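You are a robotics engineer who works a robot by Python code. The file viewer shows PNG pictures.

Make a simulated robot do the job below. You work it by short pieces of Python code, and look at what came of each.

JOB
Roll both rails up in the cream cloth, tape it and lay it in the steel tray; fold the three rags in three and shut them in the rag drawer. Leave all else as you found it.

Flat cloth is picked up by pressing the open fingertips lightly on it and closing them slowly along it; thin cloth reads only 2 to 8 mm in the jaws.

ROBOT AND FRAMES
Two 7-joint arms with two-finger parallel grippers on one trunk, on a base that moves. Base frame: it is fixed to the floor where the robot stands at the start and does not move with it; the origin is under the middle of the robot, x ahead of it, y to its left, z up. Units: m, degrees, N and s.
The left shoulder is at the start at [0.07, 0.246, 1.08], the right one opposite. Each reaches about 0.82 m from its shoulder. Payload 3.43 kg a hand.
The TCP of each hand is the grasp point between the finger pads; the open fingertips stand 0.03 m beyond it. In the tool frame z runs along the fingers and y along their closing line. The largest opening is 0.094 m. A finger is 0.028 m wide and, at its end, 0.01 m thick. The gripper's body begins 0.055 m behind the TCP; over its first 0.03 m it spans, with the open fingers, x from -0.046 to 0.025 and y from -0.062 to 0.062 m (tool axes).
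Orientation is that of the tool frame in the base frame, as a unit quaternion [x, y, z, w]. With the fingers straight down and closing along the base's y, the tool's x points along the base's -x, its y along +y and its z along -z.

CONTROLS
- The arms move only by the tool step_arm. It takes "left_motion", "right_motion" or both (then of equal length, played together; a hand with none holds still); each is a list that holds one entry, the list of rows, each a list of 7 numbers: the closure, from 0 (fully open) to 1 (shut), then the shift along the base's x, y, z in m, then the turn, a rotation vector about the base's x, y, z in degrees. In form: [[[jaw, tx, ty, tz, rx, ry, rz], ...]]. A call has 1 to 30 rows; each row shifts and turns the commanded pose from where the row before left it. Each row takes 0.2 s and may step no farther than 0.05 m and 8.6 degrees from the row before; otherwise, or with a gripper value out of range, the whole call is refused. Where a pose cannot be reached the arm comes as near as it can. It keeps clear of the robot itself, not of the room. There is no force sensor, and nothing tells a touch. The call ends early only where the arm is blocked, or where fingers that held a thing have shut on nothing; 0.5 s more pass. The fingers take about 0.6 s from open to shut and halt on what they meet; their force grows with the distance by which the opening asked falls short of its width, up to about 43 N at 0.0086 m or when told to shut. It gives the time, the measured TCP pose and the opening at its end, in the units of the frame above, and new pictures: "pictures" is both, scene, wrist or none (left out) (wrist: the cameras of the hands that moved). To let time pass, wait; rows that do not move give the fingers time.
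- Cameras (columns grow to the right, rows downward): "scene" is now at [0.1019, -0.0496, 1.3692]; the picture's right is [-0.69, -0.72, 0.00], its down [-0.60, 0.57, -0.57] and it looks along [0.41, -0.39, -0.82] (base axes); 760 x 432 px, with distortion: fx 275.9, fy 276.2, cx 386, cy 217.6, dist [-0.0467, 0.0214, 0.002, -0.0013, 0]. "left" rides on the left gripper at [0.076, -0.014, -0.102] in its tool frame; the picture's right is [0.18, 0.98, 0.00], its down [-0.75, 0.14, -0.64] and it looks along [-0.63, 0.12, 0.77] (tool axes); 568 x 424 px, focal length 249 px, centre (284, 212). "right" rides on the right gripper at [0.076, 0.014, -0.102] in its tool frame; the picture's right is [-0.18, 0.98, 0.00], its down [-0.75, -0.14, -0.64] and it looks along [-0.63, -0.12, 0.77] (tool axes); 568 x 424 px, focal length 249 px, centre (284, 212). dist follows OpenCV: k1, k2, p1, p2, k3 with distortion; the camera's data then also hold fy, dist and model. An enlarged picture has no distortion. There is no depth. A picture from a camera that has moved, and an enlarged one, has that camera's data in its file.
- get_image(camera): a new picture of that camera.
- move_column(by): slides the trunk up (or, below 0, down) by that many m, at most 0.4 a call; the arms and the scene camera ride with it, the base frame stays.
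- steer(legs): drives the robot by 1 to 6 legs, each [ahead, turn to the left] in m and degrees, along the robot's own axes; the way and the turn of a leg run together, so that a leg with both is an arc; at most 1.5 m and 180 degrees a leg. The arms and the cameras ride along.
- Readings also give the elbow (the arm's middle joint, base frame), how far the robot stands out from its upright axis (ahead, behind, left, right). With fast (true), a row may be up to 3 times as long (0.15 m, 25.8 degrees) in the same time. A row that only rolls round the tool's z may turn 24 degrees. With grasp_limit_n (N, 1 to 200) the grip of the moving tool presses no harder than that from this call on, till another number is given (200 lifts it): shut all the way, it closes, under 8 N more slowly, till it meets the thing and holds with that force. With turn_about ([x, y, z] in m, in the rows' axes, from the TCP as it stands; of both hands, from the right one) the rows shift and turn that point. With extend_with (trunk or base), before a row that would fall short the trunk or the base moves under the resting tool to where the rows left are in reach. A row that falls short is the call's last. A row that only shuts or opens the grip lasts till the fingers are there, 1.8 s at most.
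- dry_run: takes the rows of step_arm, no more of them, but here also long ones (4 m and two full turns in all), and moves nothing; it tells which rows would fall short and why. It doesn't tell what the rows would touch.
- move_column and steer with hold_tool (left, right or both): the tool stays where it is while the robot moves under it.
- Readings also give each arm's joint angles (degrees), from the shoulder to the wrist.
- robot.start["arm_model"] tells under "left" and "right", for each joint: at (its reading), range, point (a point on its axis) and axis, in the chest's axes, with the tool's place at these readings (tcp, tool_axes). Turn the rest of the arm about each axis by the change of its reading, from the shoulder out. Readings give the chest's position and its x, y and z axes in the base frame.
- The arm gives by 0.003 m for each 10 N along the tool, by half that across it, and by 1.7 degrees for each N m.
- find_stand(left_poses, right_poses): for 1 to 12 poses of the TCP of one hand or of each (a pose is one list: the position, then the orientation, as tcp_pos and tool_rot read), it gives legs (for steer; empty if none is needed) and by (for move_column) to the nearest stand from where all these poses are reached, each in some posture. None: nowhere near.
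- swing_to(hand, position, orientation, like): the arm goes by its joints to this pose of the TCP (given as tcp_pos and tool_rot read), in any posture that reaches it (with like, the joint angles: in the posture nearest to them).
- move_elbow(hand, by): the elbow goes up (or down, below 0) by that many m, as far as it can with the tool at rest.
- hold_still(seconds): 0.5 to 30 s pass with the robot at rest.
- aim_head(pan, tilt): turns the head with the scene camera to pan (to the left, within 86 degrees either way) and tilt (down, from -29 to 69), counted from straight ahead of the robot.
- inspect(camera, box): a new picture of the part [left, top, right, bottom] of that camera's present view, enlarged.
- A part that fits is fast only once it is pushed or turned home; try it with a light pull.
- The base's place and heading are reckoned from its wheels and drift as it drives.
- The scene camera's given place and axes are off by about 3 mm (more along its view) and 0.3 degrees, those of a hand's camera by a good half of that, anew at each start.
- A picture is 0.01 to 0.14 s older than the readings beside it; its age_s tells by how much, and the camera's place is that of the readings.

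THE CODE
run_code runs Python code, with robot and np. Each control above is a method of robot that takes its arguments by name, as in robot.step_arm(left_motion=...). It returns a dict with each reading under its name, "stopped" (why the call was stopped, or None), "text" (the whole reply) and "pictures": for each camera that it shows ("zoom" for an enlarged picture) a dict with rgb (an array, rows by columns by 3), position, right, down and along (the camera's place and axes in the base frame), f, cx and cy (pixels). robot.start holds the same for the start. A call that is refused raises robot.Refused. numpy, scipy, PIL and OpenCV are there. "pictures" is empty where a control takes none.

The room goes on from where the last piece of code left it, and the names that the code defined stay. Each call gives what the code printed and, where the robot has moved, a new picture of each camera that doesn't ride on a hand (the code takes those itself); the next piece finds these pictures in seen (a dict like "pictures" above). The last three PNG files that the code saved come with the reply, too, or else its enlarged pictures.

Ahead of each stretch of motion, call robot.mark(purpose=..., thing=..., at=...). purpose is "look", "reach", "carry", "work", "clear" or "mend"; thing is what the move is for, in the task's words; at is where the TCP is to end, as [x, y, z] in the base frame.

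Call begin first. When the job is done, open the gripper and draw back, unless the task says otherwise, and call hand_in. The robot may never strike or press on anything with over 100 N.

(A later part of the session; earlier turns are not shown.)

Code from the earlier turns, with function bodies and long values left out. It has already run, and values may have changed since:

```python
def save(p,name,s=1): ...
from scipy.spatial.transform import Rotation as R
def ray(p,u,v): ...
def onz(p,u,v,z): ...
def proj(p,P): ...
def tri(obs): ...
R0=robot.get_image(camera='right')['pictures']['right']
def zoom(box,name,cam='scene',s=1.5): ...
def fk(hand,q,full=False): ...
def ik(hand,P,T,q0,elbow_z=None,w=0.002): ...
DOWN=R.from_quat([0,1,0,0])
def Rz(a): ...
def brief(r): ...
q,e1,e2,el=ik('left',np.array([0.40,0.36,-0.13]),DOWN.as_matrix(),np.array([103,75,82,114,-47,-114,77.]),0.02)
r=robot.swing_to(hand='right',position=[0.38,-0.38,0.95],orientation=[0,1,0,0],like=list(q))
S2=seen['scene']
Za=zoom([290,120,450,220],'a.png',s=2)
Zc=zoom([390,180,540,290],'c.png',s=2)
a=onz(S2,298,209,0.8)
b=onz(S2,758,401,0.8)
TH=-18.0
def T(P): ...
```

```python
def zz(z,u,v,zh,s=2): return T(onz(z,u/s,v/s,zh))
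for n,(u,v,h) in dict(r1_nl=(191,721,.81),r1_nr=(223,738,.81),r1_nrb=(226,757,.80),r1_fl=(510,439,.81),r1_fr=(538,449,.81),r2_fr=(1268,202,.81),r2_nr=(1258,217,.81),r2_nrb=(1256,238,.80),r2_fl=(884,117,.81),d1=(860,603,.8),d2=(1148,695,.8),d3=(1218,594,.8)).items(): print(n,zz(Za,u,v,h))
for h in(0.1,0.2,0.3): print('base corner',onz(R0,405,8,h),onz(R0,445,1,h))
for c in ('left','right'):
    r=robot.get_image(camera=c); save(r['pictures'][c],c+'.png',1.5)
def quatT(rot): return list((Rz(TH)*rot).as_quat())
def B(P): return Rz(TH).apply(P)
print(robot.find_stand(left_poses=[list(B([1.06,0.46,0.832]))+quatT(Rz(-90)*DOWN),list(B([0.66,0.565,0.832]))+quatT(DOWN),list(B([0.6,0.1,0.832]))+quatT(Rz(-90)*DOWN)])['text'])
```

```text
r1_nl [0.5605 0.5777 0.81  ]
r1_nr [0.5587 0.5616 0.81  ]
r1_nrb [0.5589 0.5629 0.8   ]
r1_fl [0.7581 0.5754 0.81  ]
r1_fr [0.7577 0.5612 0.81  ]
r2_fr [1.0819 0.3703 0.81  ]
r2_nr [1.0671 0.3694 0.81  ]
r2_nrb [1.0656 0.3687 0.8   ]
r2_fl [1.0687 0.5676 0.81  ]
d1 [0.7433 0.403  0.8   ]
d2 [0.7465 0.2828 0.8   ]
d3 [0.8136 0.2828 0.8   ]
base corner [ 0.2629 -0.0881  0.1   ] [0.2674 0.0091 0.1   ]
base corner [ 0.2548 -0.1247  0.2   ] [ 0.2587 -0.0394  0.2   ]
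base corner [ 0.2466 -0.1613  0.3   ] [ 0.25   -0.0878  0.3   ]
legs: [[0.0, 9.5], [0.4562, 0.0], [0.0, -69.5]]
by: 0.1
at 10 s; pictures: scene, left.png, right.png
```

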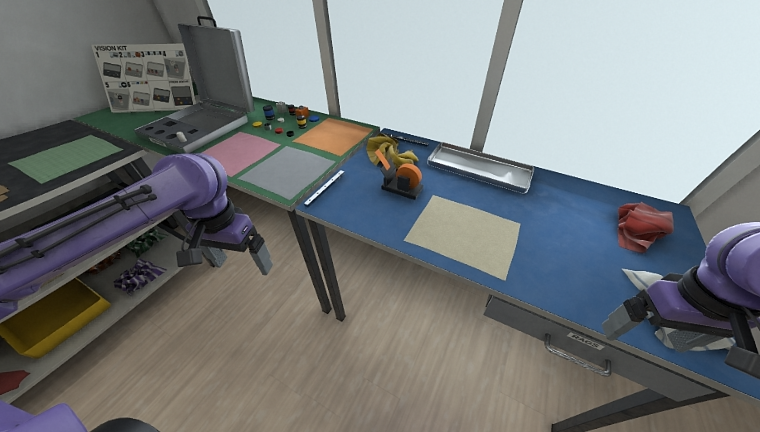

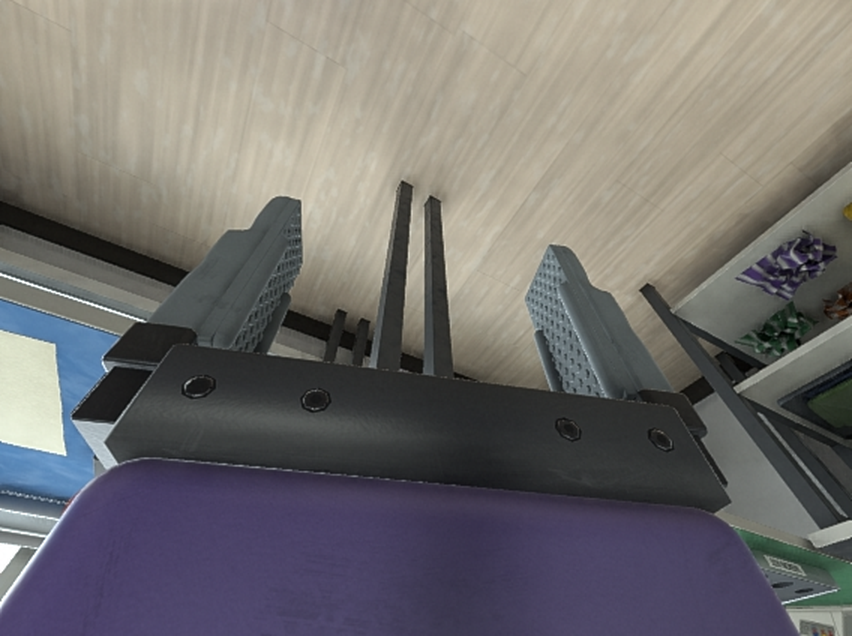

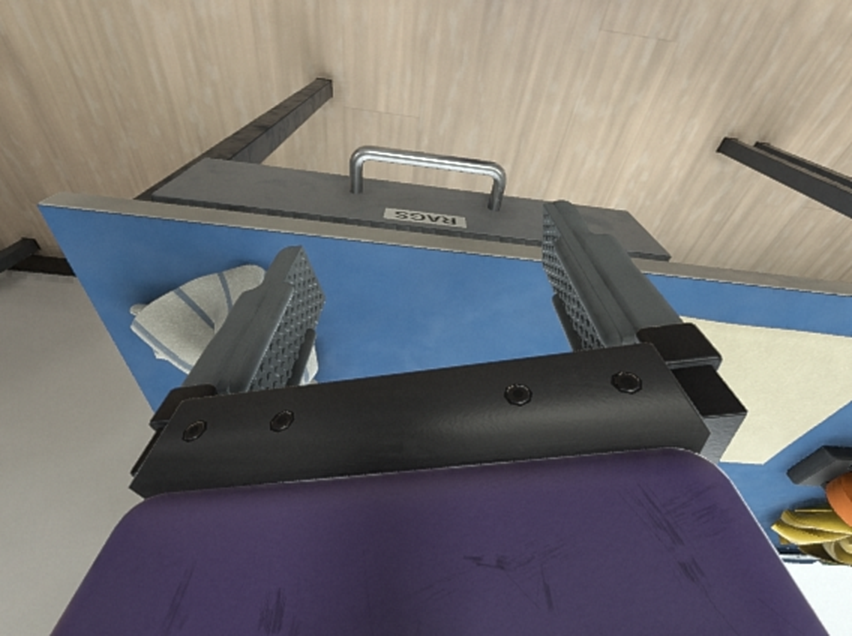

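```python
L1=robot.get_image(camera='left')['pictures']['left'];R1=robot.get_image(camera='right')['pictures']['right']
zl=robot.inspect(camera='left',box=[0,205,100,325])['pictures']['zoom'];save(zl,'a.png',1)
zr=robot.inspect(camera='right',box=[420,180,568,330])['pictures']['zoom'];save(zr,'b.png',1)
print(tri([(L1,56/1.5,343/1.5),(Zc,272/2,476/2)]),tri([(L1,65/1.5,455/1.5),(Zc,501/2,121/2)]),tri([(R1,763/1.5,464/1.5),(Zc,1195/2,345/2)]))
src=r'''
from scipy.spatial.transform import Slerp
cmd={};jaw={'left':0.0,'right':0.0};last={}
def sync(r,hands=('left','right')):
    last.update(r)
    for h in hands: cmd[h]=(np.array(r[h+'_tcp_pos'],float),R.from_quat(r[h+'_tool_rot']))
def J(g): return float(np.clip(1-g/0.094,0,1))
def Rx(a): return R.from_euler('x',a,degrees=True)
def Ry(a): return R.from_euler('y',a,degrees=True)
def ori(yaw=0,tx=0,ty=0): return Ry(ty)*Rx(tx)*Rz(yaw)*DOWN
def cur(h): return T(cmd[h][0]),Rz(-TH)*cmd[h][1]
def W(p=None,o=None,g=None,v=0.2,n=None): return dict(p=p,o=o,g=g,v=v,n=n)
def plan(ways):
    # ways: {hand:[W,...]} in table axes, equal counts; gives per-hand samples
    hs=list(ways);st={h:(*cur(h),jaw[h]) for h in hs};out={h:[] for h in hs}
    for i in range(len(ways[hs[0]])):
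        tg={};n=1
        for h in hs:
            w=ways[h][i];p0,o0,j0=st[h]
            p1=p0 if w['p'] is None else np.array(w['p'],float);o1=o0 if w['o'] is None else w['o'];j1=j0 if w['g'] is None else J(w['g'])
            tg[h]=(p1,o1,j1)
            n=max(n,int(np.ceil(np.linalg.norm(p1-p0)/min(0.048,w['v']*0.2)-1e-6)),int(np.ceil(np.degrees((o1*o0.inv()).magnitude())/8.3)),w['n'] or 1)
        for h in hs:
            p0,o0,j0=st[h];p1,o1,j1=tg[h];rv=(o1*o0.inv()).as_rotvec()
            for k in range(1,n+1):
                s=k/n;out[h].append((p0+(p1-p0)*s,R.from_rotvec(rv*s)*o0,j0+(j1-j0)*s))
            st[h]=tg[h]
    return out
def torows(h,samples):
    p,o=cur(h);rows=[]
    for p1,o1,j in samples:
        rows.append([float(j),*map(float,B(p1-p)),*map(float,B(np.degrees((o1*o.inv()).as_rotvec())))]);p,o=p1,o1
    return rows
def dry(**ways):
    s=plan(ways);n=len(next(iter(s.values())));k=int(np.ceil(n/30))
    idx=sorted(set(list(range(k-1,n,k))+[n-1]))
    r=robot.dry_run(**{h+'_motion':[torows(h,[s[h][i] for i in idx])] for h in s});print('dry',n,'rows:',r['text'][:700])
def play(s,pictures=None,quiet=False,**kw):
    n=len(next(iter(s.values())));i=0
    while i<n:
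        m=min(30,n-i)
        a={h+'_motion':[torows(h,s[h][i:i+m])] for h in s}
        if pictures and i+m>=n:a['pictures']=pictures
        r=robot.step_arm(**a,**kw);last.update(r)
        for h in s:
            p,o,j=s[h][i+m-1];cmd[h]=(B(p),Rz(TH)*o);jaw[h]=j
        if r['stopped']:
            print('STOPPED',r['stopped']);print(r['text']);sync(r,list(s));state(r);raise RuntimeError('stopped')
        i+=m
    if not quiet: state(r,list(s))
    return r
def go(pictures=None,quiet=False,opts={},**ways): return play(plan(ways),pictures,quiet,**opts)
def state(r=None,hs=('left','right')):
    r=r or last
    for h in hs:
        p=T(r[h+'_tcp_pos']);e=np.degrees((R.from_quat(r[h+'_tool_rot'])*cmd[h][1].inv()).magnitude())
        print(f"t={r['time_s']} {h} at {p} err {(p-cur(h)[0])*1000} mm {e:.1f}deg gap {r[h+'_finger_gap']} q {r[h+'_joint angles']} el {T(r[h+'_elbow'])} chest z {r['chest position'][2]}")
def mark(purpose,thing,at): robot.mark(purpose=purpose,thing=thing,at=[round(float(x),3) for x in B(at)])
def pic(cam,name=None,s=1.5):
    p=robot.get_image(camera=cam)['pictures'][cam]
    if name: save(p,name,s)
    return p
def look(c,half,name,cam='scene',s=2):
    p=pic(cam);c=np.array(c,float);h=np.array(half if np.ndim(half) else [half,half,0.0])
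    uv=proj(p,[B(c+h*np.array([a,b,d])) for a in(-1,1) for b in(-1,1) for d in(0,1)])
    H,Wd=p['rgb'].shape[:2]
    box=[int(max(0,uv[:,0].min())),int(max(0,uv[:,1].min())),int(min(Wd,uv[:,0].max())),int(min(H,uv[:,1].max()))]
    z=robot.inspect(camera=cam,box=box)['pictures']['zoom'];save(z,name,s);return z
'''
exec(src);open('helpers.py','w').write(src)
```

```text
(array([0.6236, 0.0525, 0.801 ]), [0.0008, 0.0008]) (array([ 0.8272, -0.0159,  0.8057]), [0.0014, 0.0014]) (array([ 0.5775, -0.1984,  0.94  ]), [0.0159, 0.0159])
at 10 s; pictures: a.png, b.png
```

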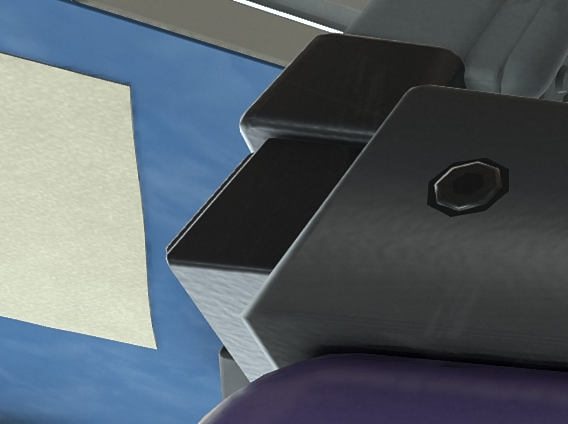

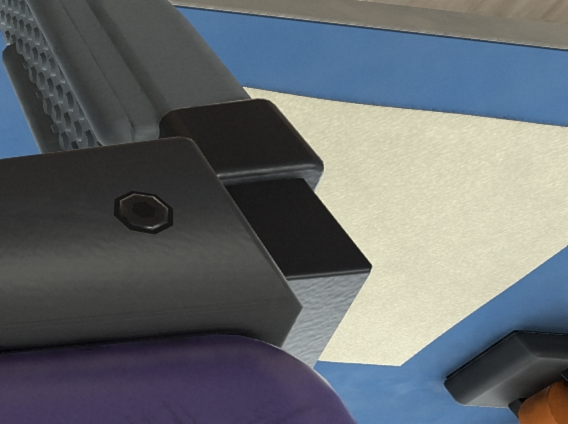

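```python
print(tri([(zl,130,86),(Zc,272/2,476/2)]),tri([(zl,156,348),(Zc,501/2,121/2),(zr,402,365)]))
sync(r) if 'left_tcp_pos' in r else None
cmd['left']=(np.array([0.40,0.36,0.95]),DOWN);cmd['right']=(np.array([0.38,-0.38,0.95]),DOWN)
mark('reach','far rail',[1.074,0.46,0.835])
go(left=[W(T([0.47,0.33,1.04]),ori(-32),0.06)])
r=robot.steer(legs=[[0.10,11.0],[0.222,0],[0,-69.0]]);sync(r);brief(r)
print(T([*r['robot x, y, heading'][:2],0]))
r=robot.aim_head(pan=45,tilt=48)
```

```text
(array([0.6234, 0.0525, 0.8019]), [0.0012, 0.0012]) (array([ 0.8332, -0.0178,  0.8023]), [0.0019, 0.0027, 0.0014])
t=12.3 left at [0.3455 0.4586 1.0402] err [ 0.4707 -0.4779  0.2   ] mm 0.4deg gap 0.0601 q [132.2, 65.2, 64.4, 103.3, -28.3, -123.0, 28.2] el [0.024  0.5314 1.168 ] chest z 1.0793
t 17.9 stopped: None
  left [0.852, -0.1705, 1.0398] [0.809, 0.588, 0.001, -0.002] gap 0.0601 q [132.3, 65.1, 64.1, 103.2, -28.0, -123.1, 28.3] el [0.844, 0.159, 1.168]
  right [0.2035, -0.4711, 0.9499] [0.485, 0.875, 0.0, -0.001] gap 0.0941 q [139.6, 92.5, 52.0, 124.9, -40.7, -125.6, 77.8] el [-0.083, -0.309, 1.076]
  base [0.3239, 0.0504, -57.9] chest [0.3234, 0.0529, 1.0793] out [0.52, 0.27, 0.57, 0.6]
[0.2925 0.148  0.    ]
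at 19 s; pictures: scene
```

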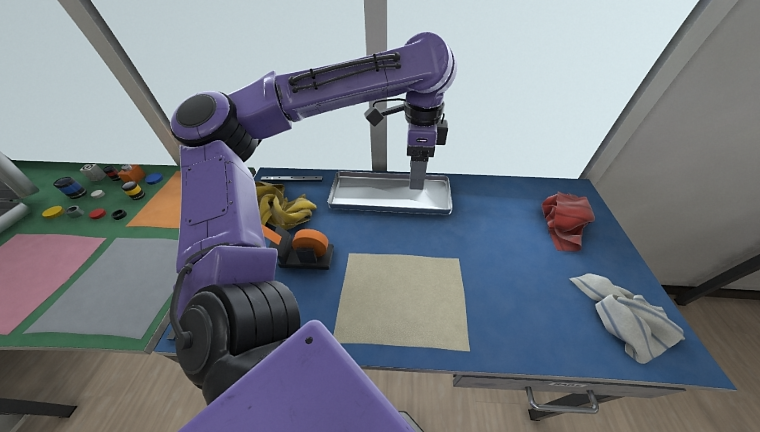

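```python
ZT=0.801
S=seen['scene']
Za=zoom([250,160,350,220],'a.png',s=2)
Zb=zoom([255,205,345,280],'b.png',s=2)
for n,(u,v) in dict(fl=(153,351),fr=(735,390),bl=(259,167),br=(589,179),cl1=(335,341),cl2=(469,351),cl3=(459,259),cl4=(348,253)).items():
    print(n,T(onz(S,u,v,ZT)))
```

```text
fl [0.5311 0.602  0.801 ]
fr [ 0.5653 -0.4994  0.801 ]
bl [1.1218 0.6233 0.801 ]
br [ 1.1587 -0.4858  0.801 ]
cl1 [0.5841 0.2437 0.801 ]
cl2 [ 0.5876 -0.0247  0.801 ]
cl3 [ 0.8047 -0.0232  0.801 ]
cl4 [0.7987 0.2556 0.801 ]
at 19 s; pictures: a.png, b.png
```

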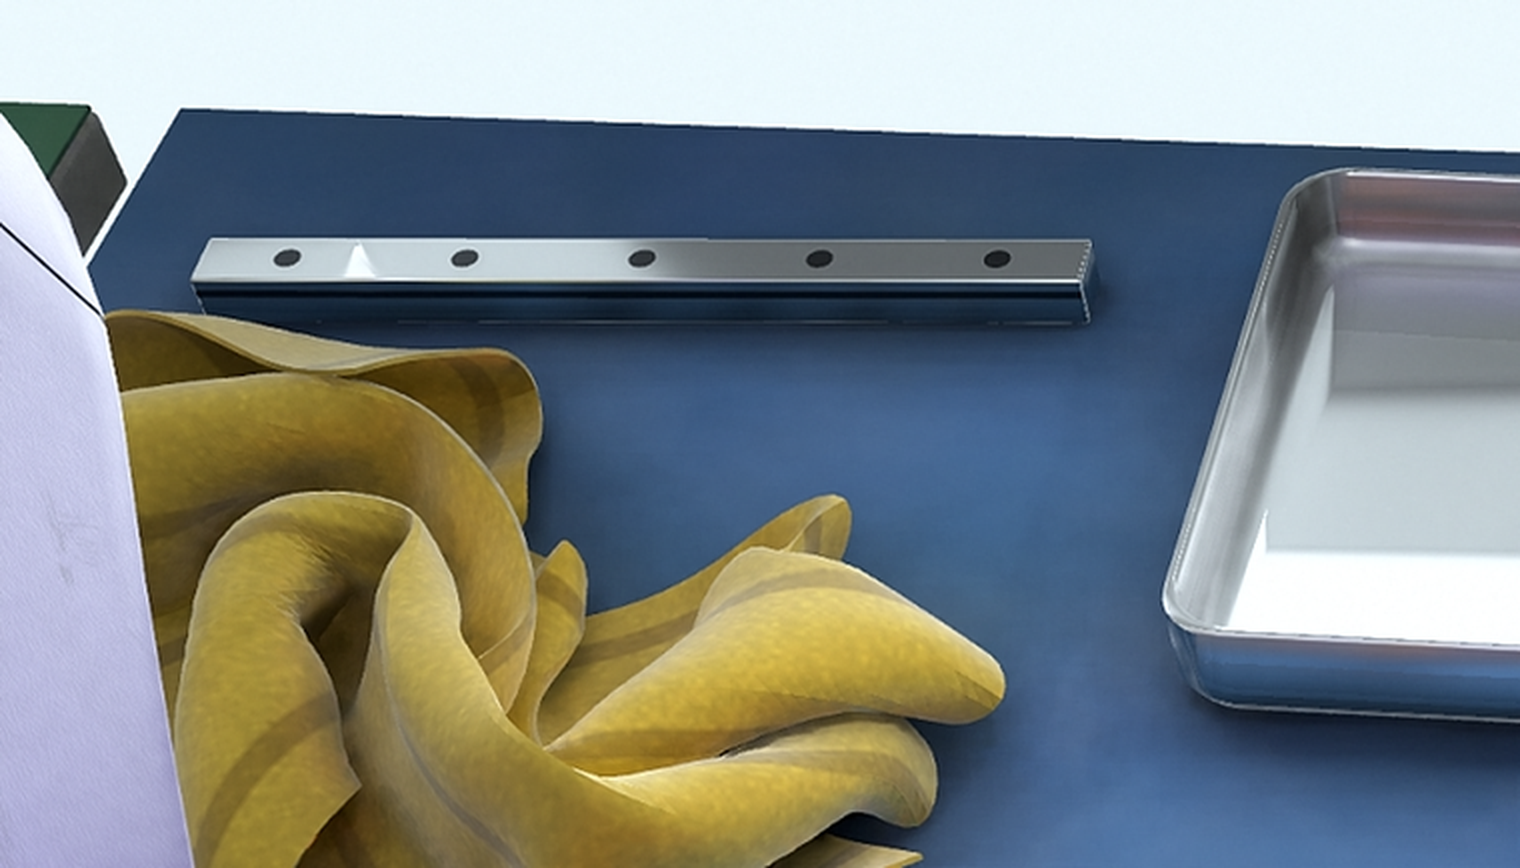

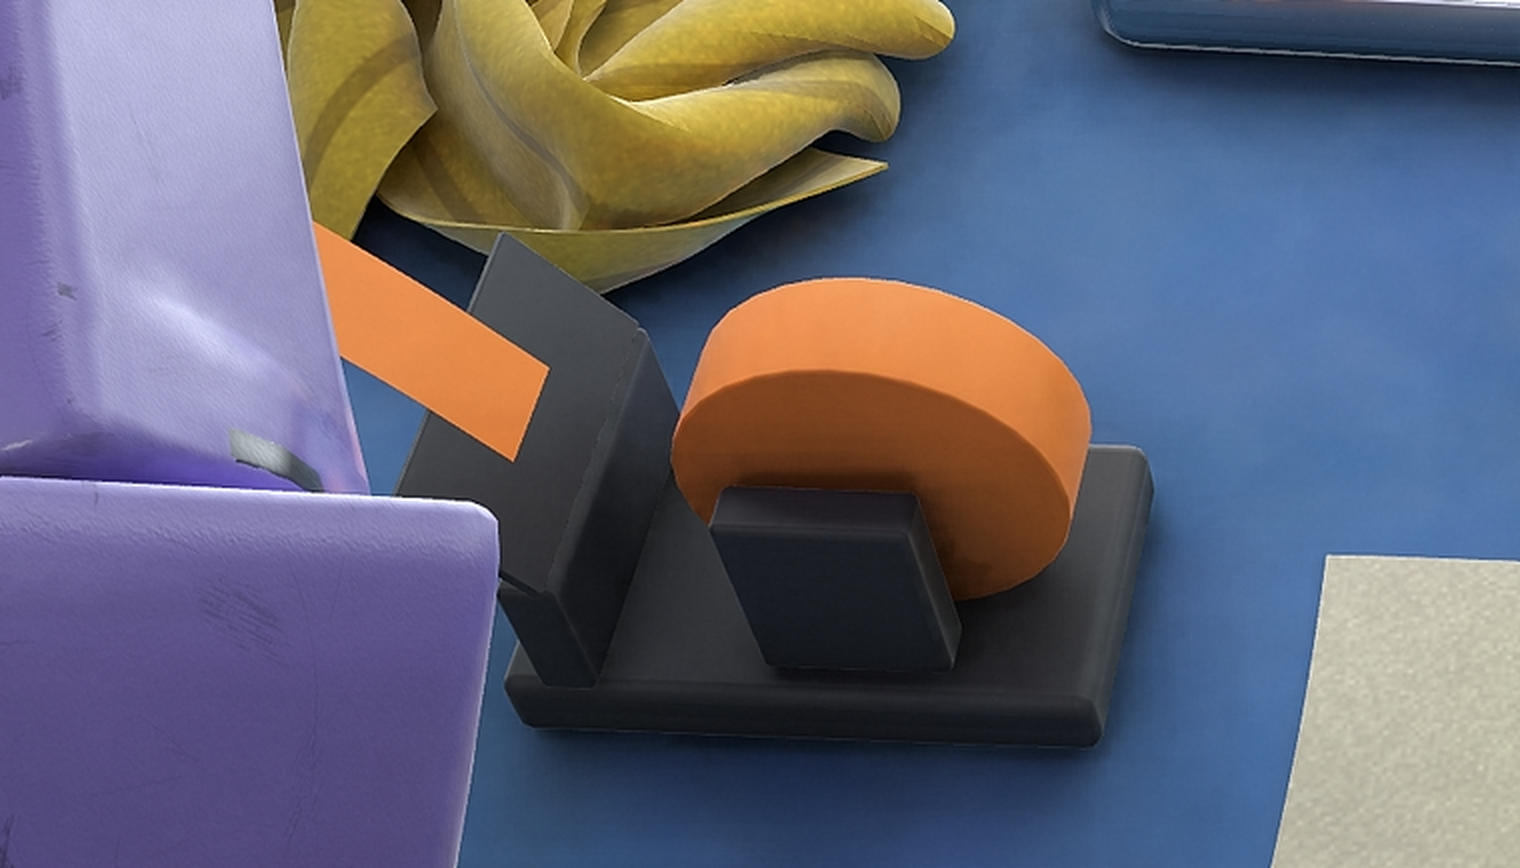

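```python
b=zz(Za,1088,323,ZT);print('bottom',b)
for h in(0.010,0.012,0.014): print(h,[zz(Za,u,v,ZT+h) for u,v in((209,238),(1092,240),(1081,281),(191,281))])
print('rag',zz(Za,510,350,0.83),zz(Za,830,495,0.82))
print(cur('left')[0],T(np.array(last['chest position'])+Rz(-57.9).apply([0.07,0.246,0])))
dry(left=[W([0.98,0.35,1.0],ori(-89),0.045),W([1.07,0.475,0.92]),W([1.074,0.48,0.835])])
```

```text
bottom [1.0622 0.3867 0.801 ]
0.01 [array([1.0623, 0.5856, 0.811 ]), array([1.0789, 0.3881, 0.811 ]), array([1.0647, 0.3871, 0.811 ]), array([1.0476, 0.5838, 0.811 ])]
0.012 [array([1.06 , 0.584, 0.813]), array([1.0765, 0.3872, 0.813 ]), array([1.0624, 0.3862, 0.813 ]), array([1.0453, 0.5822, 0.813 ])]
0.014 [array([1.0577, 0.5824, 0.815 ]), array([1.0742, 0.3862, 0.815 ]), array([1.0601, 0.3853, 0.815 ]), array([1.043 , 0.5806, 0.815 ])]
rag [1.0103 0.4927 0.83  ] [0.9828 0.4181 0.82  ]
[0.863  0.1011 1.0398] [0.5027 0.2941 1.0793]
dry 15 rows: every row is in reach
at 19 s; pictures: scene
```

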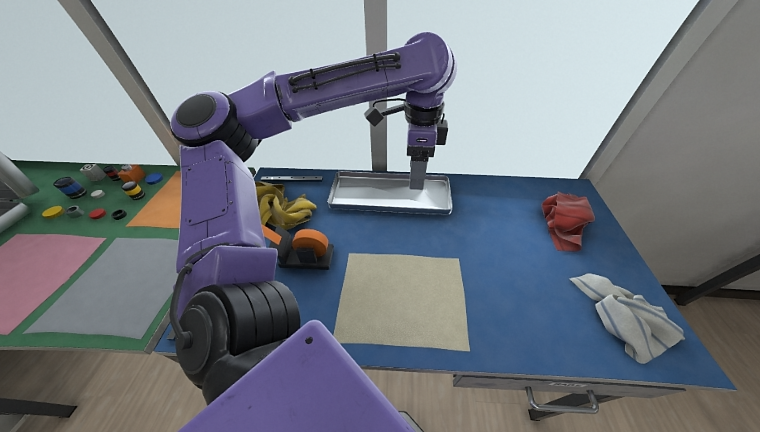

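```python
mark('reach','far rail',[1.061,0.485,0.833])
r=go(left=[W([0.98,0.35,1.0],ori(-87),0.045,v=0.24),W([1.05,0.465,0.93],ori(-85)),W([1.061,0.483,0.885],v=0.12)],pictures='wrist')
La=r['pictures']['left'];save(La,'a.png',2)
```

```text
t=23.2 left at [1.061  0.4824 0.8851] err [-0.0318 -0.6341  0.1   ] mm 0.2deg gap 0.0449 q [127.6, 84.6, 45.3, 50.9, -49.8, -104.5, -47.3] el [0.7259 0.4809 1.092 ] chest z 1.0793
at 23 s; pictures: scene, a.png
```

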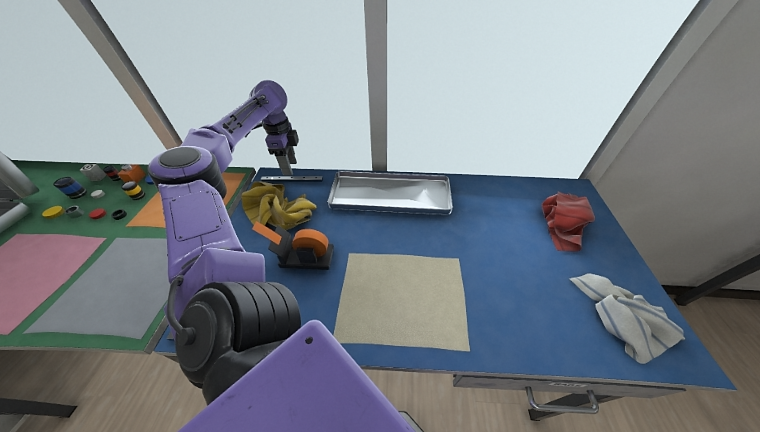

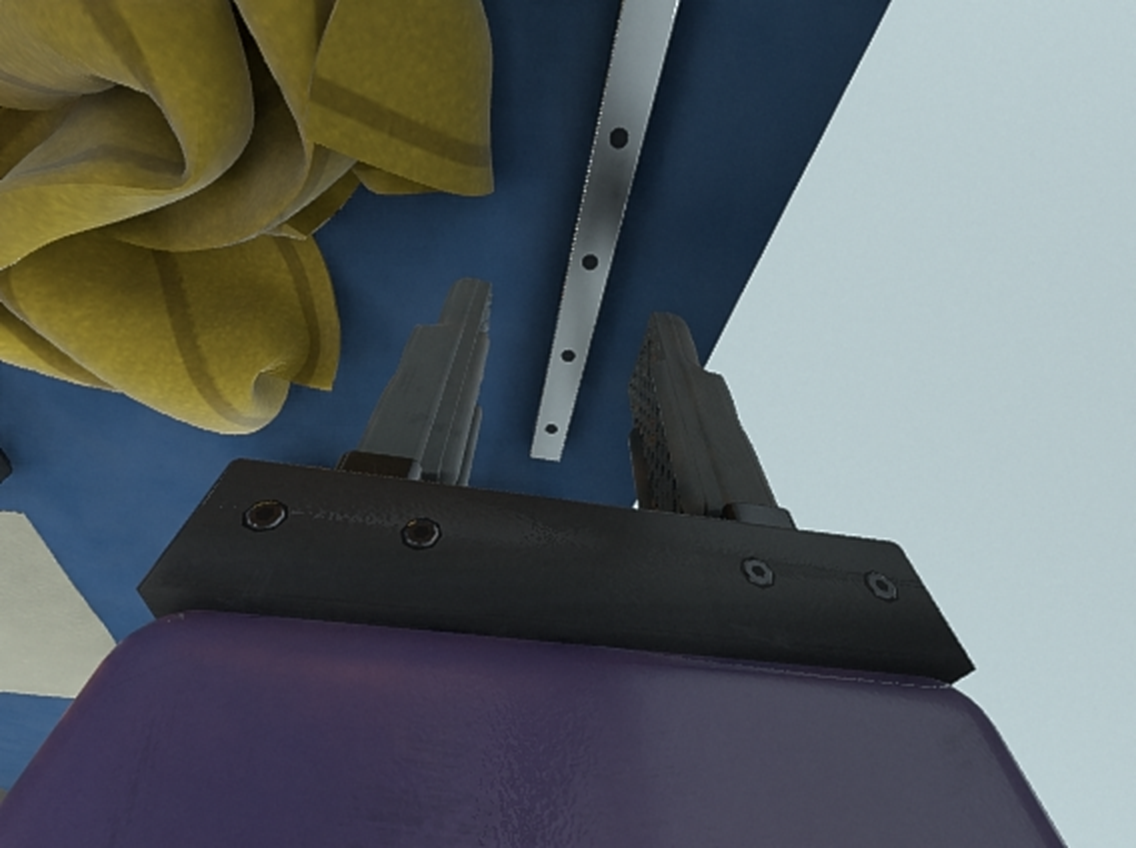

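```python
def t3(*obs):
    X,e=tri([(p,u/2,v/2) for p,u,v in obs]);return T(X),e
for a,b in (((619,138),(465,258)),((590,262),(642,258)),((568,355),(819,259)),((551,429),(997,259))):
    print(t3((La,*a),(Za,*b)), zz(La,*a,0.813))
print(zz(La,493,192,0.82))
```

```text
(array([1.0649, 0.5306, 0.8059]), [0.0017, 0.0017]) [1.0628 0.5331 0.813 ]
(array([1.0677, 0.4898, 0.8068]), [0.0011, 0.0011]) [1.0659 0.4931 0.813 ]
(array([1.0703, 0.4493, 0.8076]), [0.0006, 0.0006]) [1.0689 0.4531 0.813 ]
(array([1.0731, 0.4088, 0.8088]), [0.0, 0.0]) [1.0722 0.4124 0.813 ]
[1.0285 0.5091 0.82  ]
at 23 s; pictures: none, as the robot has not moved
```

```python
mark('reach','far rail',[1.066,0.490,0.834])
r=go(left=[W([1.066,0.490,0.85],ori(-85.5),0.036,v=0.1),W([1.066,0.490,0.834],v=0.05),W(n=1),W(g=0,n=2),W(n=1)],pictures='wrist',opts=dict(grasp_limit_n=30))
save(r['pictures']['left'],'a.png',1.5)
```

```text
t=25.9 left at [1.0659 0.49   0.8347] err [-0.1358 -0.05    0.7   ] mm 0.2deg gap 0.0147 q [116.7, 80.5, 40.9, 45.3, -43.0, -92.2, -57.3] el [0.7372 0.4656 1.089 ] chest z 1.0793
at 26 s; pictures: scene, a.png
```

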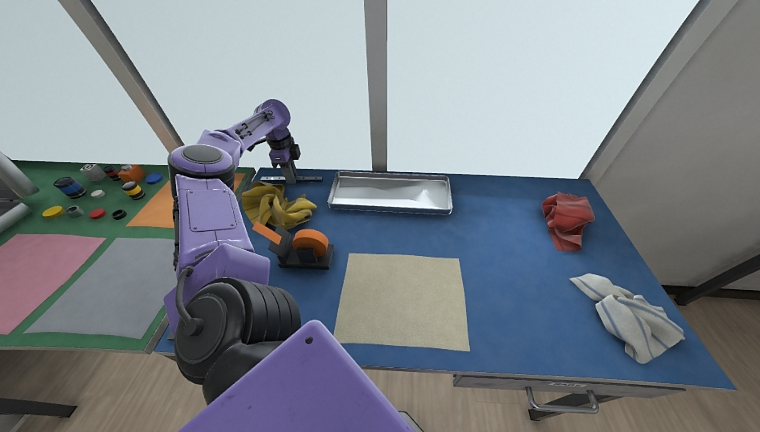

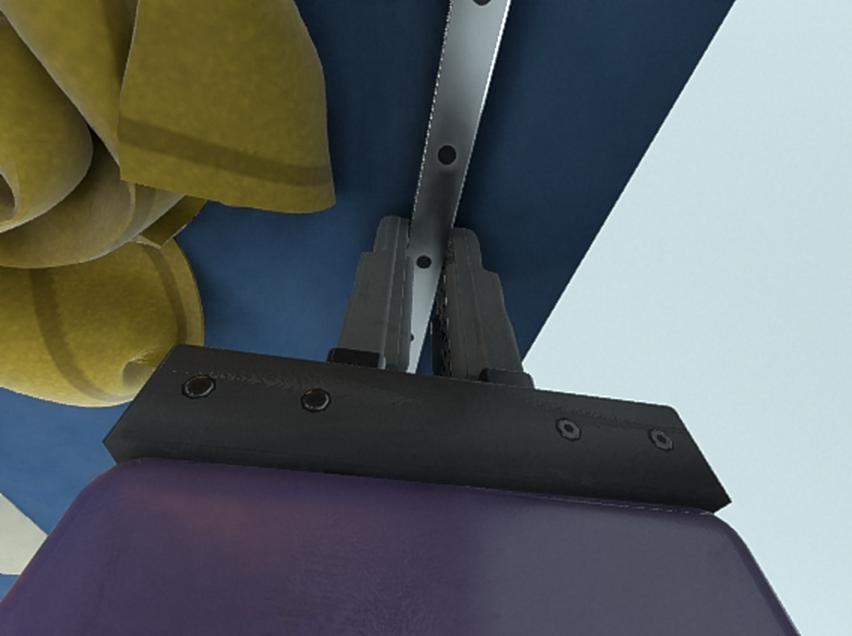

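```python
mark('carry','far rail',[0.66,0.11,0.90])
r=go(left=[W([1.064,0.488,0.87],v=0.1),W([1.04,0.44,0.93],v=0.2),W([0.95,0.22,0.96],ori(-88),v=0.22),W([0.80,0.11,0.96],v=0.22)])
r=robot.steer(legs=[[0,40.5]],hold_tool='left');sync(r);brief(r)
r=robot.aim_head(pan=0,tilt=58)
```

```text
t=29.7 left at [0.7998 0.1099 0.9599] err [-0.2247 -0.0758 -0.1   ] mm 0.2deg gap 0.0147 q [134.0, 72.5, 54.8, 122.1, -40.8, -108.9, 32.8] el [0.7449 0.4418 1.144 ] chest z 1.0796
t 36.8 stopped: None
  left [0.7933, -0.1456, 0.9601] [0.801, 0.599, 0.0, 0.0] gap 0.0147 q [111.5, 5.4, 74.1, 75.2, -35.0, -99.9, 7.3] el [0.725, 0.182, 1.179]
  right [0.5705, -0.4246, 0.9494] [0.155, 0.988, 0.0, -0.003] gap 0.0941 q [139.7, 92.3, 51.7, 124.8, -40.7, -125.5, 77.9] el [0.247, -0.486, 1.077]
  base [0.3196, 0.054, -17.8] chest [0.3234, 0.0526, 1.08] out [0.56, 0.27, 0.32, 0.6]
at 38 s; pictures: scene
```

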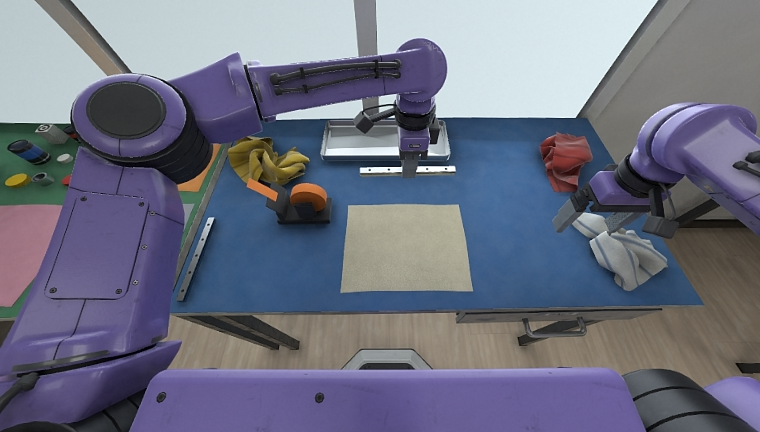

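```python
S=seen['scene']
for n,(u,v) in dict(fl=(171,313),fr=(703,305),bl=(240,119),br=(585,118)).items(): print(n,T(onz(S,u,v,ZT)))
Za=zoom([325,155,490,305],'a.png',s=2)
Zb=zoom([160,170,340,315],'b.png',s=2)
La=pic('left','c.png',2)
```

```text
fl [0.5351 0.5854 0.801 ]
fr [ 0.5565 -0.5032  0.801 ]
bl [1.1308 0.6176 0.801 ]
br [ 1.1464 -0.4885  0.801 ]
at 38 s; pictures: a.png, b.png, c.png
```

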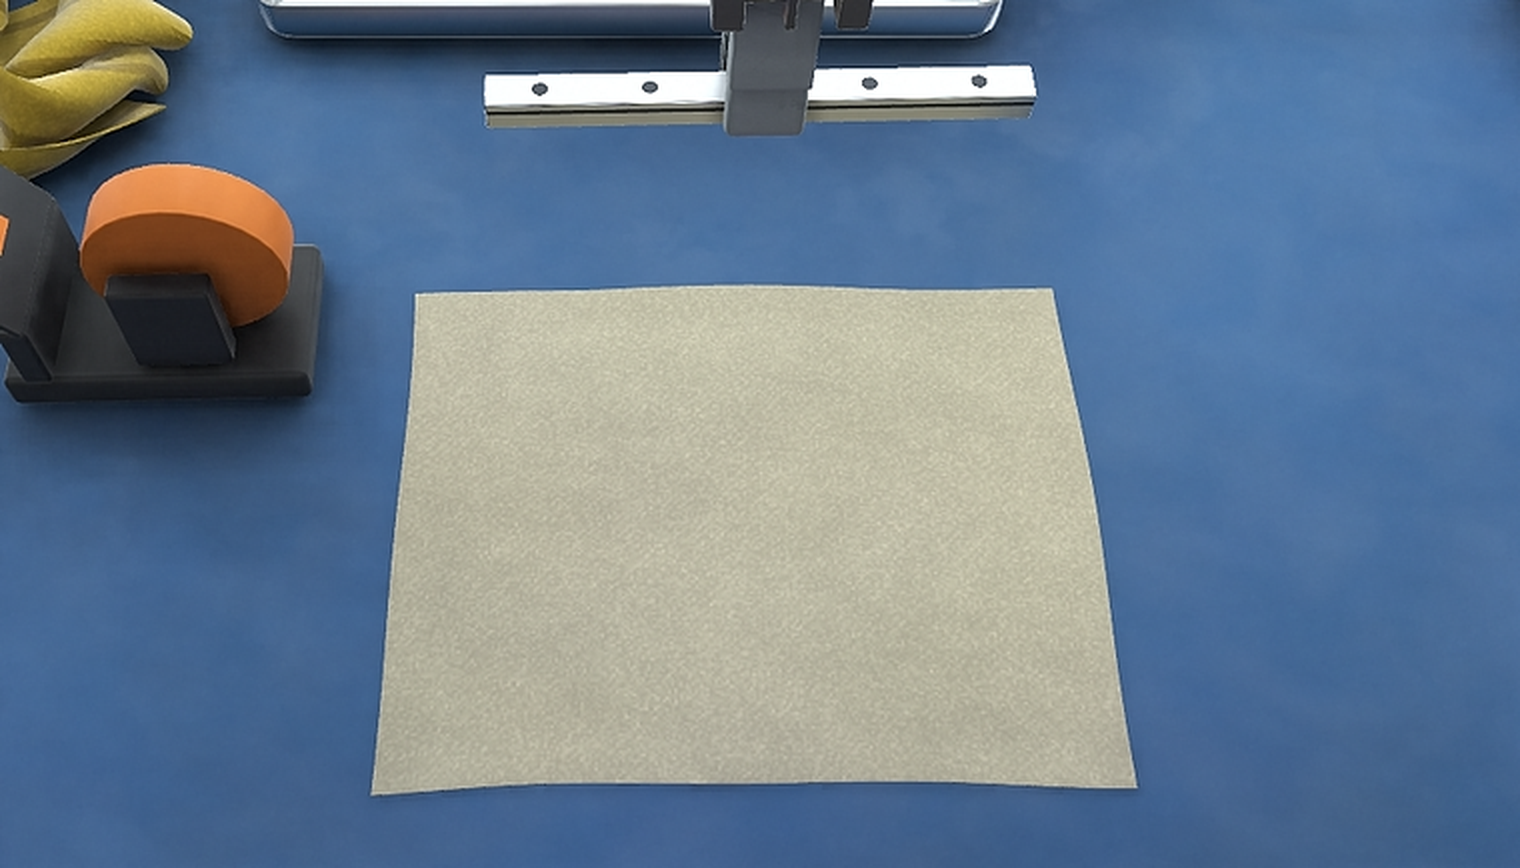

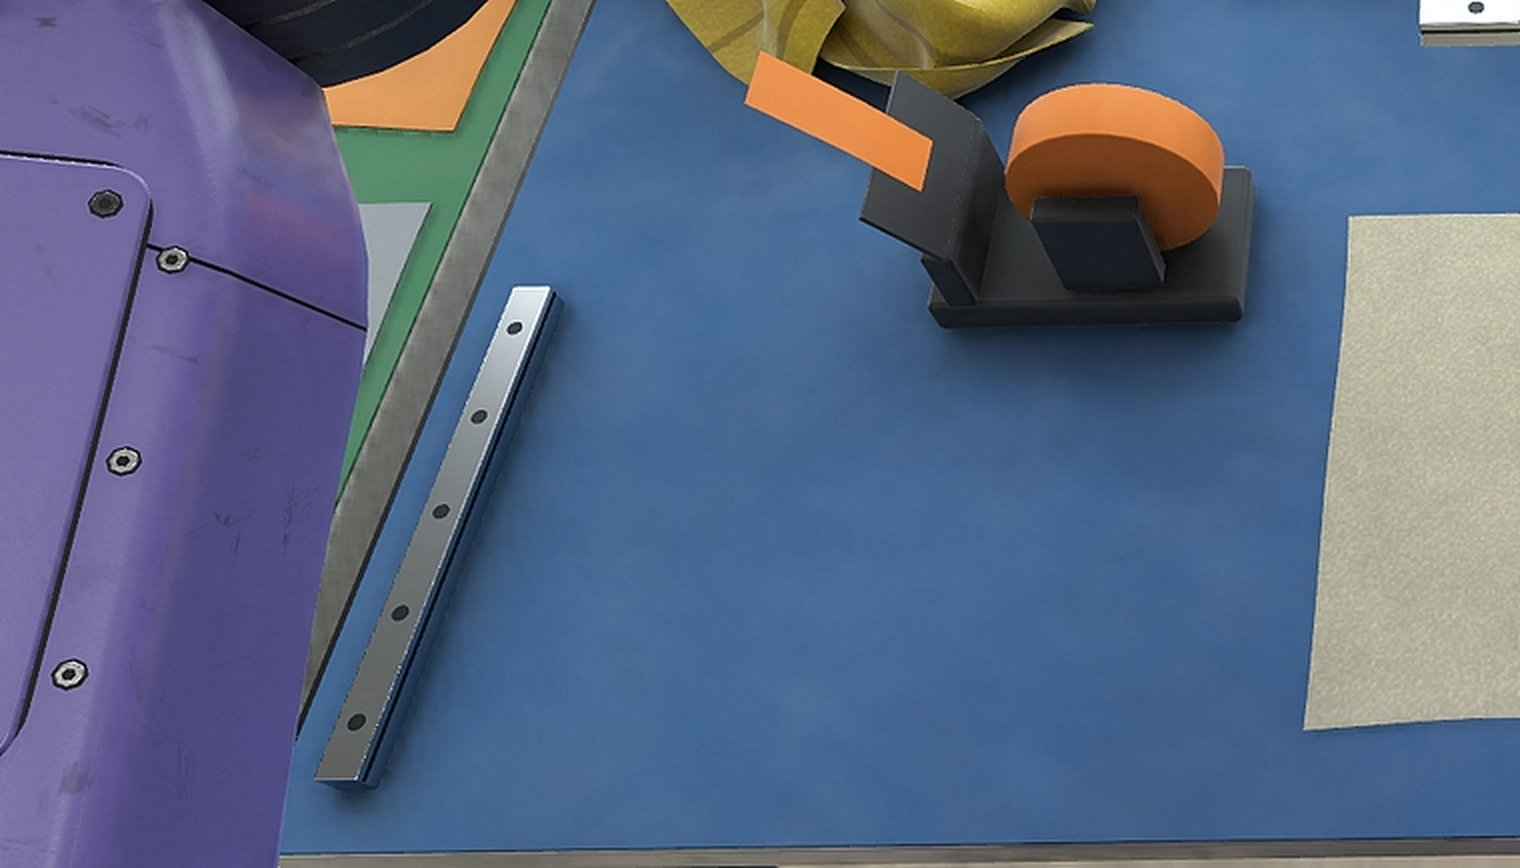

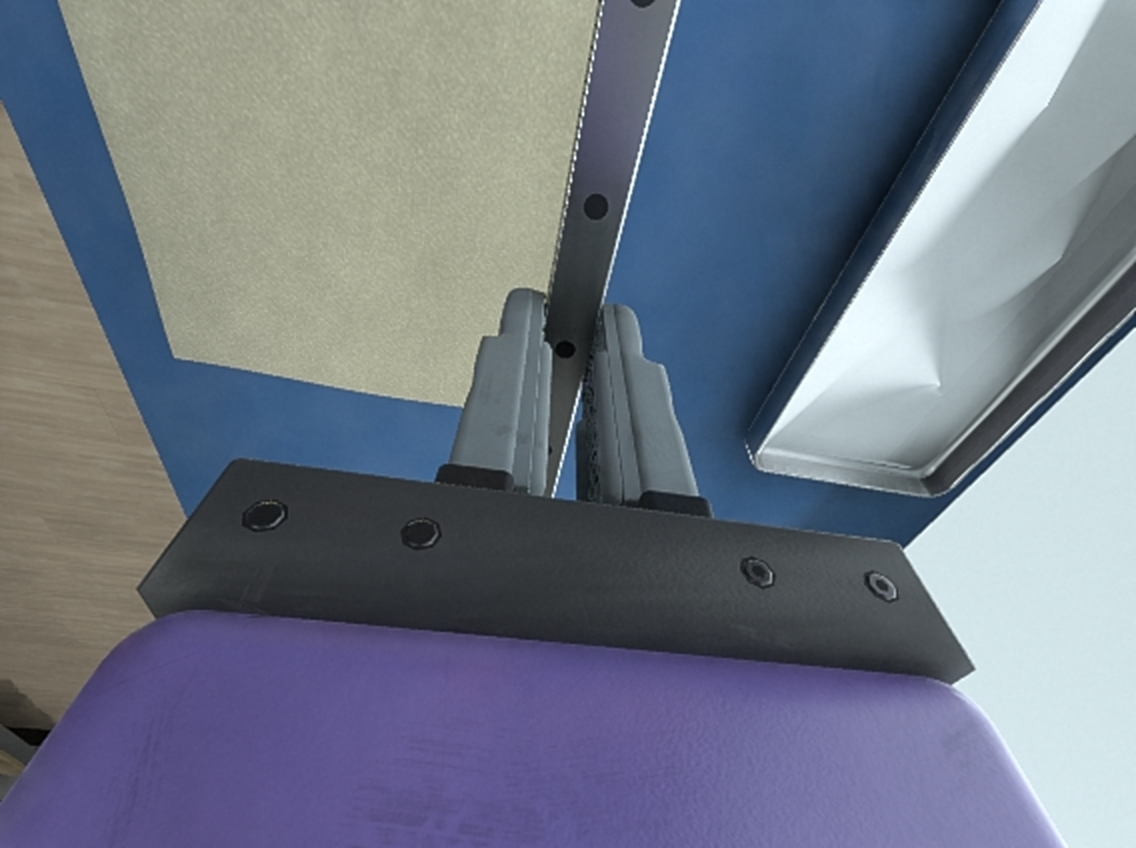

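```python
TH=-17.0
print('tcp',cur('left')[0])
print('hole',t3((La,596,206),(Za,650,87)))
print('cloth nr',t3((La,174,358),(Za,1138,788)))
for n,(u,v) in dict(nl=(371,796),nm=(755,783),nr=(1138,788),fr=(1053,289),fm=(735,285),fl=(415,294)).items(): print(n,zz(Za,u,v,0.803))
for u,v in((515,328),(441,511),(356,722)): print('rail1',zz(Zb,u,v,0.813))
print('green edge',zz(Zb,540,125,0.801),zz(Zb,310,705,0.801))
for n,(u,v) in dict(fl=(171,313),fr=(703,305),bl=(240,119),br=(585,118)).items(): print(n,T(onz(S,u,v,ZT)))
print(T(last['chest position']))
```

```text
tcp [0.8012 0.0927 0.9601]
hole (array([0.7999, 0.1337, 0.9339]), [0.0012, 0.0012])
cloth nr (array([ 0.5818, -0.0387,  0.8036]), [0.001, 0.001])
nl [0.583  0.2354 0.803 ]
nm [0.586  0.0976 0.803 ]
nr [ 0.5825 -0.0399  0.803 ]
fr [ 0.8002 -0.0426  0.803 ]
fm [0.804  0.0947 0.803 ]
fl [0.801  0.2329 0.803 ]
rail1 [0.7448 0.5585 0.813 ]
rail1 [0.6661 0.5597 0.813 ]
rail1 [0.5871 0.5608 0.813 ]
green edge [0.8557 0.591  0.801 ] [0.5972 0.5885 0.801 ]
fl [0.5452 0.576  0.801 ]
fr [ 0.5476 -0.5129  0.801 ]
bl [1.1414 0.5978 0.801 ]
br [ 1.1377 -0.5085  0.801 ]
[0.2939 0.1449 1.08  ]
at 38 s; pictures: none, as the robot has not moved
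```

```python
Rt=cmd['left'][1];Pt=cmd['left'][0]
camrel={k:Rt.inv().apply(La[k]) for k in('right','down','along')};camrel['position']=Rt.inv().apply(La['position']-Pt);print(camrel)
def fake(P,o):
    d={k:o.apply(camrel[k]) for k in('right','down','along')};d['position']=np.array(P)+o.apply(camrel['position']);d.update(f=La['f'],cx=La['cx'],cy=La['cy']);return d
A=fake([1.061,0.4824,0.8851],ori(-85));Bc=fake([1.0659,0.49,0.8347],ori(-85.5))
print(tri([(A,619/2,138/2),(Bc,596/2,206/2)]),tri([(A,590/2,262/2),(Bc,565/2,349/2)]))
for z in(0.808,0.812,0.816):
    print(z,np.linalg.norm(onz(Bc,298,103,z)-onz(Bc,282.5,174.5,z)),np.linalg.norm(onz(A,309.5,69,z)-onz(A,275.5,214.5,z))/3)
```

```text
{'right': array([ 0.1854,  0.9827, -0.002 ]), 'down': array([-0.7531,  0.1407, -0.6427]), 'along': array([-0.6313,  0.1206,  0.7661]), 'position': array([ 0.078 , -0.0153, -0.1026])}
(array([1.0617, 0.5334, 0.814 ]), [0.0011, 0.0011]) (array([1.0647, 0.4936, 0.8141]), [0.0011, 0.0011])
0.808 0.04184814718323848 0.0414169630646935
0.812 0.040553540928536615 0.04049504958523456
0.816 0.0392589346738348 0.03957313610577561
at 38 s; pictures: none, as the robot has not moved
```

```python
ZT=0.802
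mark('carry','far rail onto the cream cloth',[0.788,0.093,0.836])
r=go(left=[W([0.789,0.093,0.87],ori(-90),v=0.18),W([0.788,0.093,0.845],v=0.07)],pictures='wrist')
La=r['pictures']['left'];save(La,'a.png',2)
```

```text
t=40.6 left at [0.7867 0.0936 0.8458] err [-1.291   0.6014  0.8   ] mm 0.2deg gap 0.0147 q [102.5, 5.3, 67.8, 80.3, -48.7, -85.6, 5.7] el [0.6525 0.3867 1.131 ] chest z 1.0794
at 41 s; pictures: scene, a.png
```

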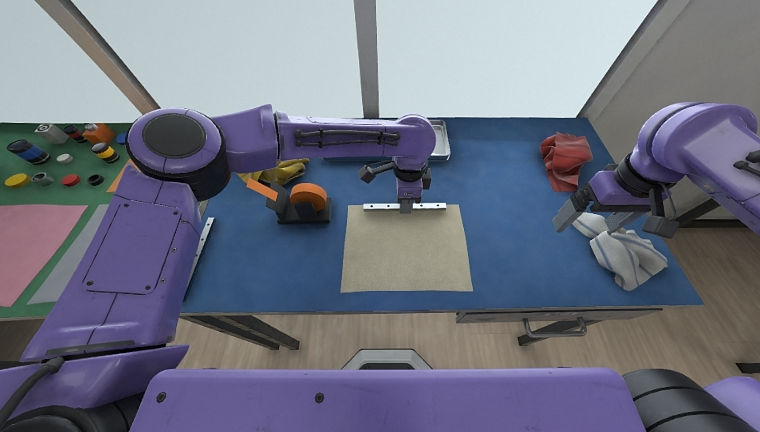

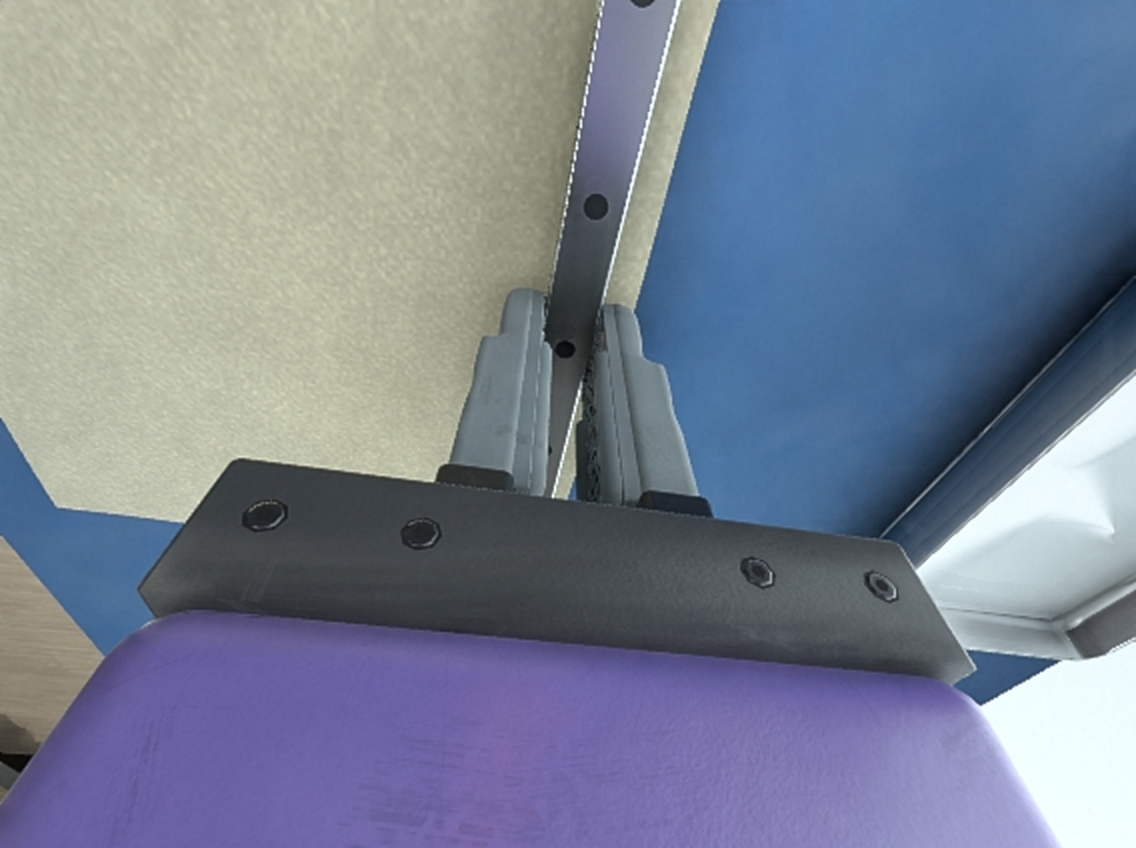

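```python
print(zz(La,718,0,0.803),zz(La,640,295,0.803),zz(La,57,507,0.803))
r=go(left=[W([0.789,0.093,0.835],v=0.03),W(n=1)])
mark('clear','far rail',[0.78,0.10,0.89])
r=go(left=[W(g=0.03,n=2),W(n=1),W([0.788,0.094,0.86],v=0.12)],quiet=True)
mark('reach','near rail',[0.667,0.560,0.834])
r=go(left=[W([0.73,0.16,0.93],ori(-75),v=0.22),W([0.66,0.36,0.95],ori(-35),0.036,v=0.24),W([0.665,0.545,0.93],ori(0),v=0.24),W([0.667,0.559,0.885],v=0.12)],pictures='wrist')
La=r['pictures']['left'];save(La,'a.png',2)
```

```text
[0.804 0.179 0.803] [0.8066 0.1079 0.803 ] [ 0.5816 -0.0369  0.803 ]
t=41.3 left at [0.7884 0.0931 0.8359] err [-0.5641  0.0837  0.9   ] mm 0.2deg gap 0.0147 q [100.5, 5.2, 68.3, 79.4, -50.5, -85.6, 5.7] el [0.6547 0.3863 1.122 ] chest z 1.08
t=46.4 left at [0.666  0.5601 0.8852] err [-0.9563  1.1063  0.2   ] mm 0.3deg gap 0.0357 q [150.4, 106.7, 35.5, 124.6, -53.5, -128.3, 71.2] el [0.3579 0.673  1.01  ] chest z 1.08
at 46 s; pictures: scene, a.png
```

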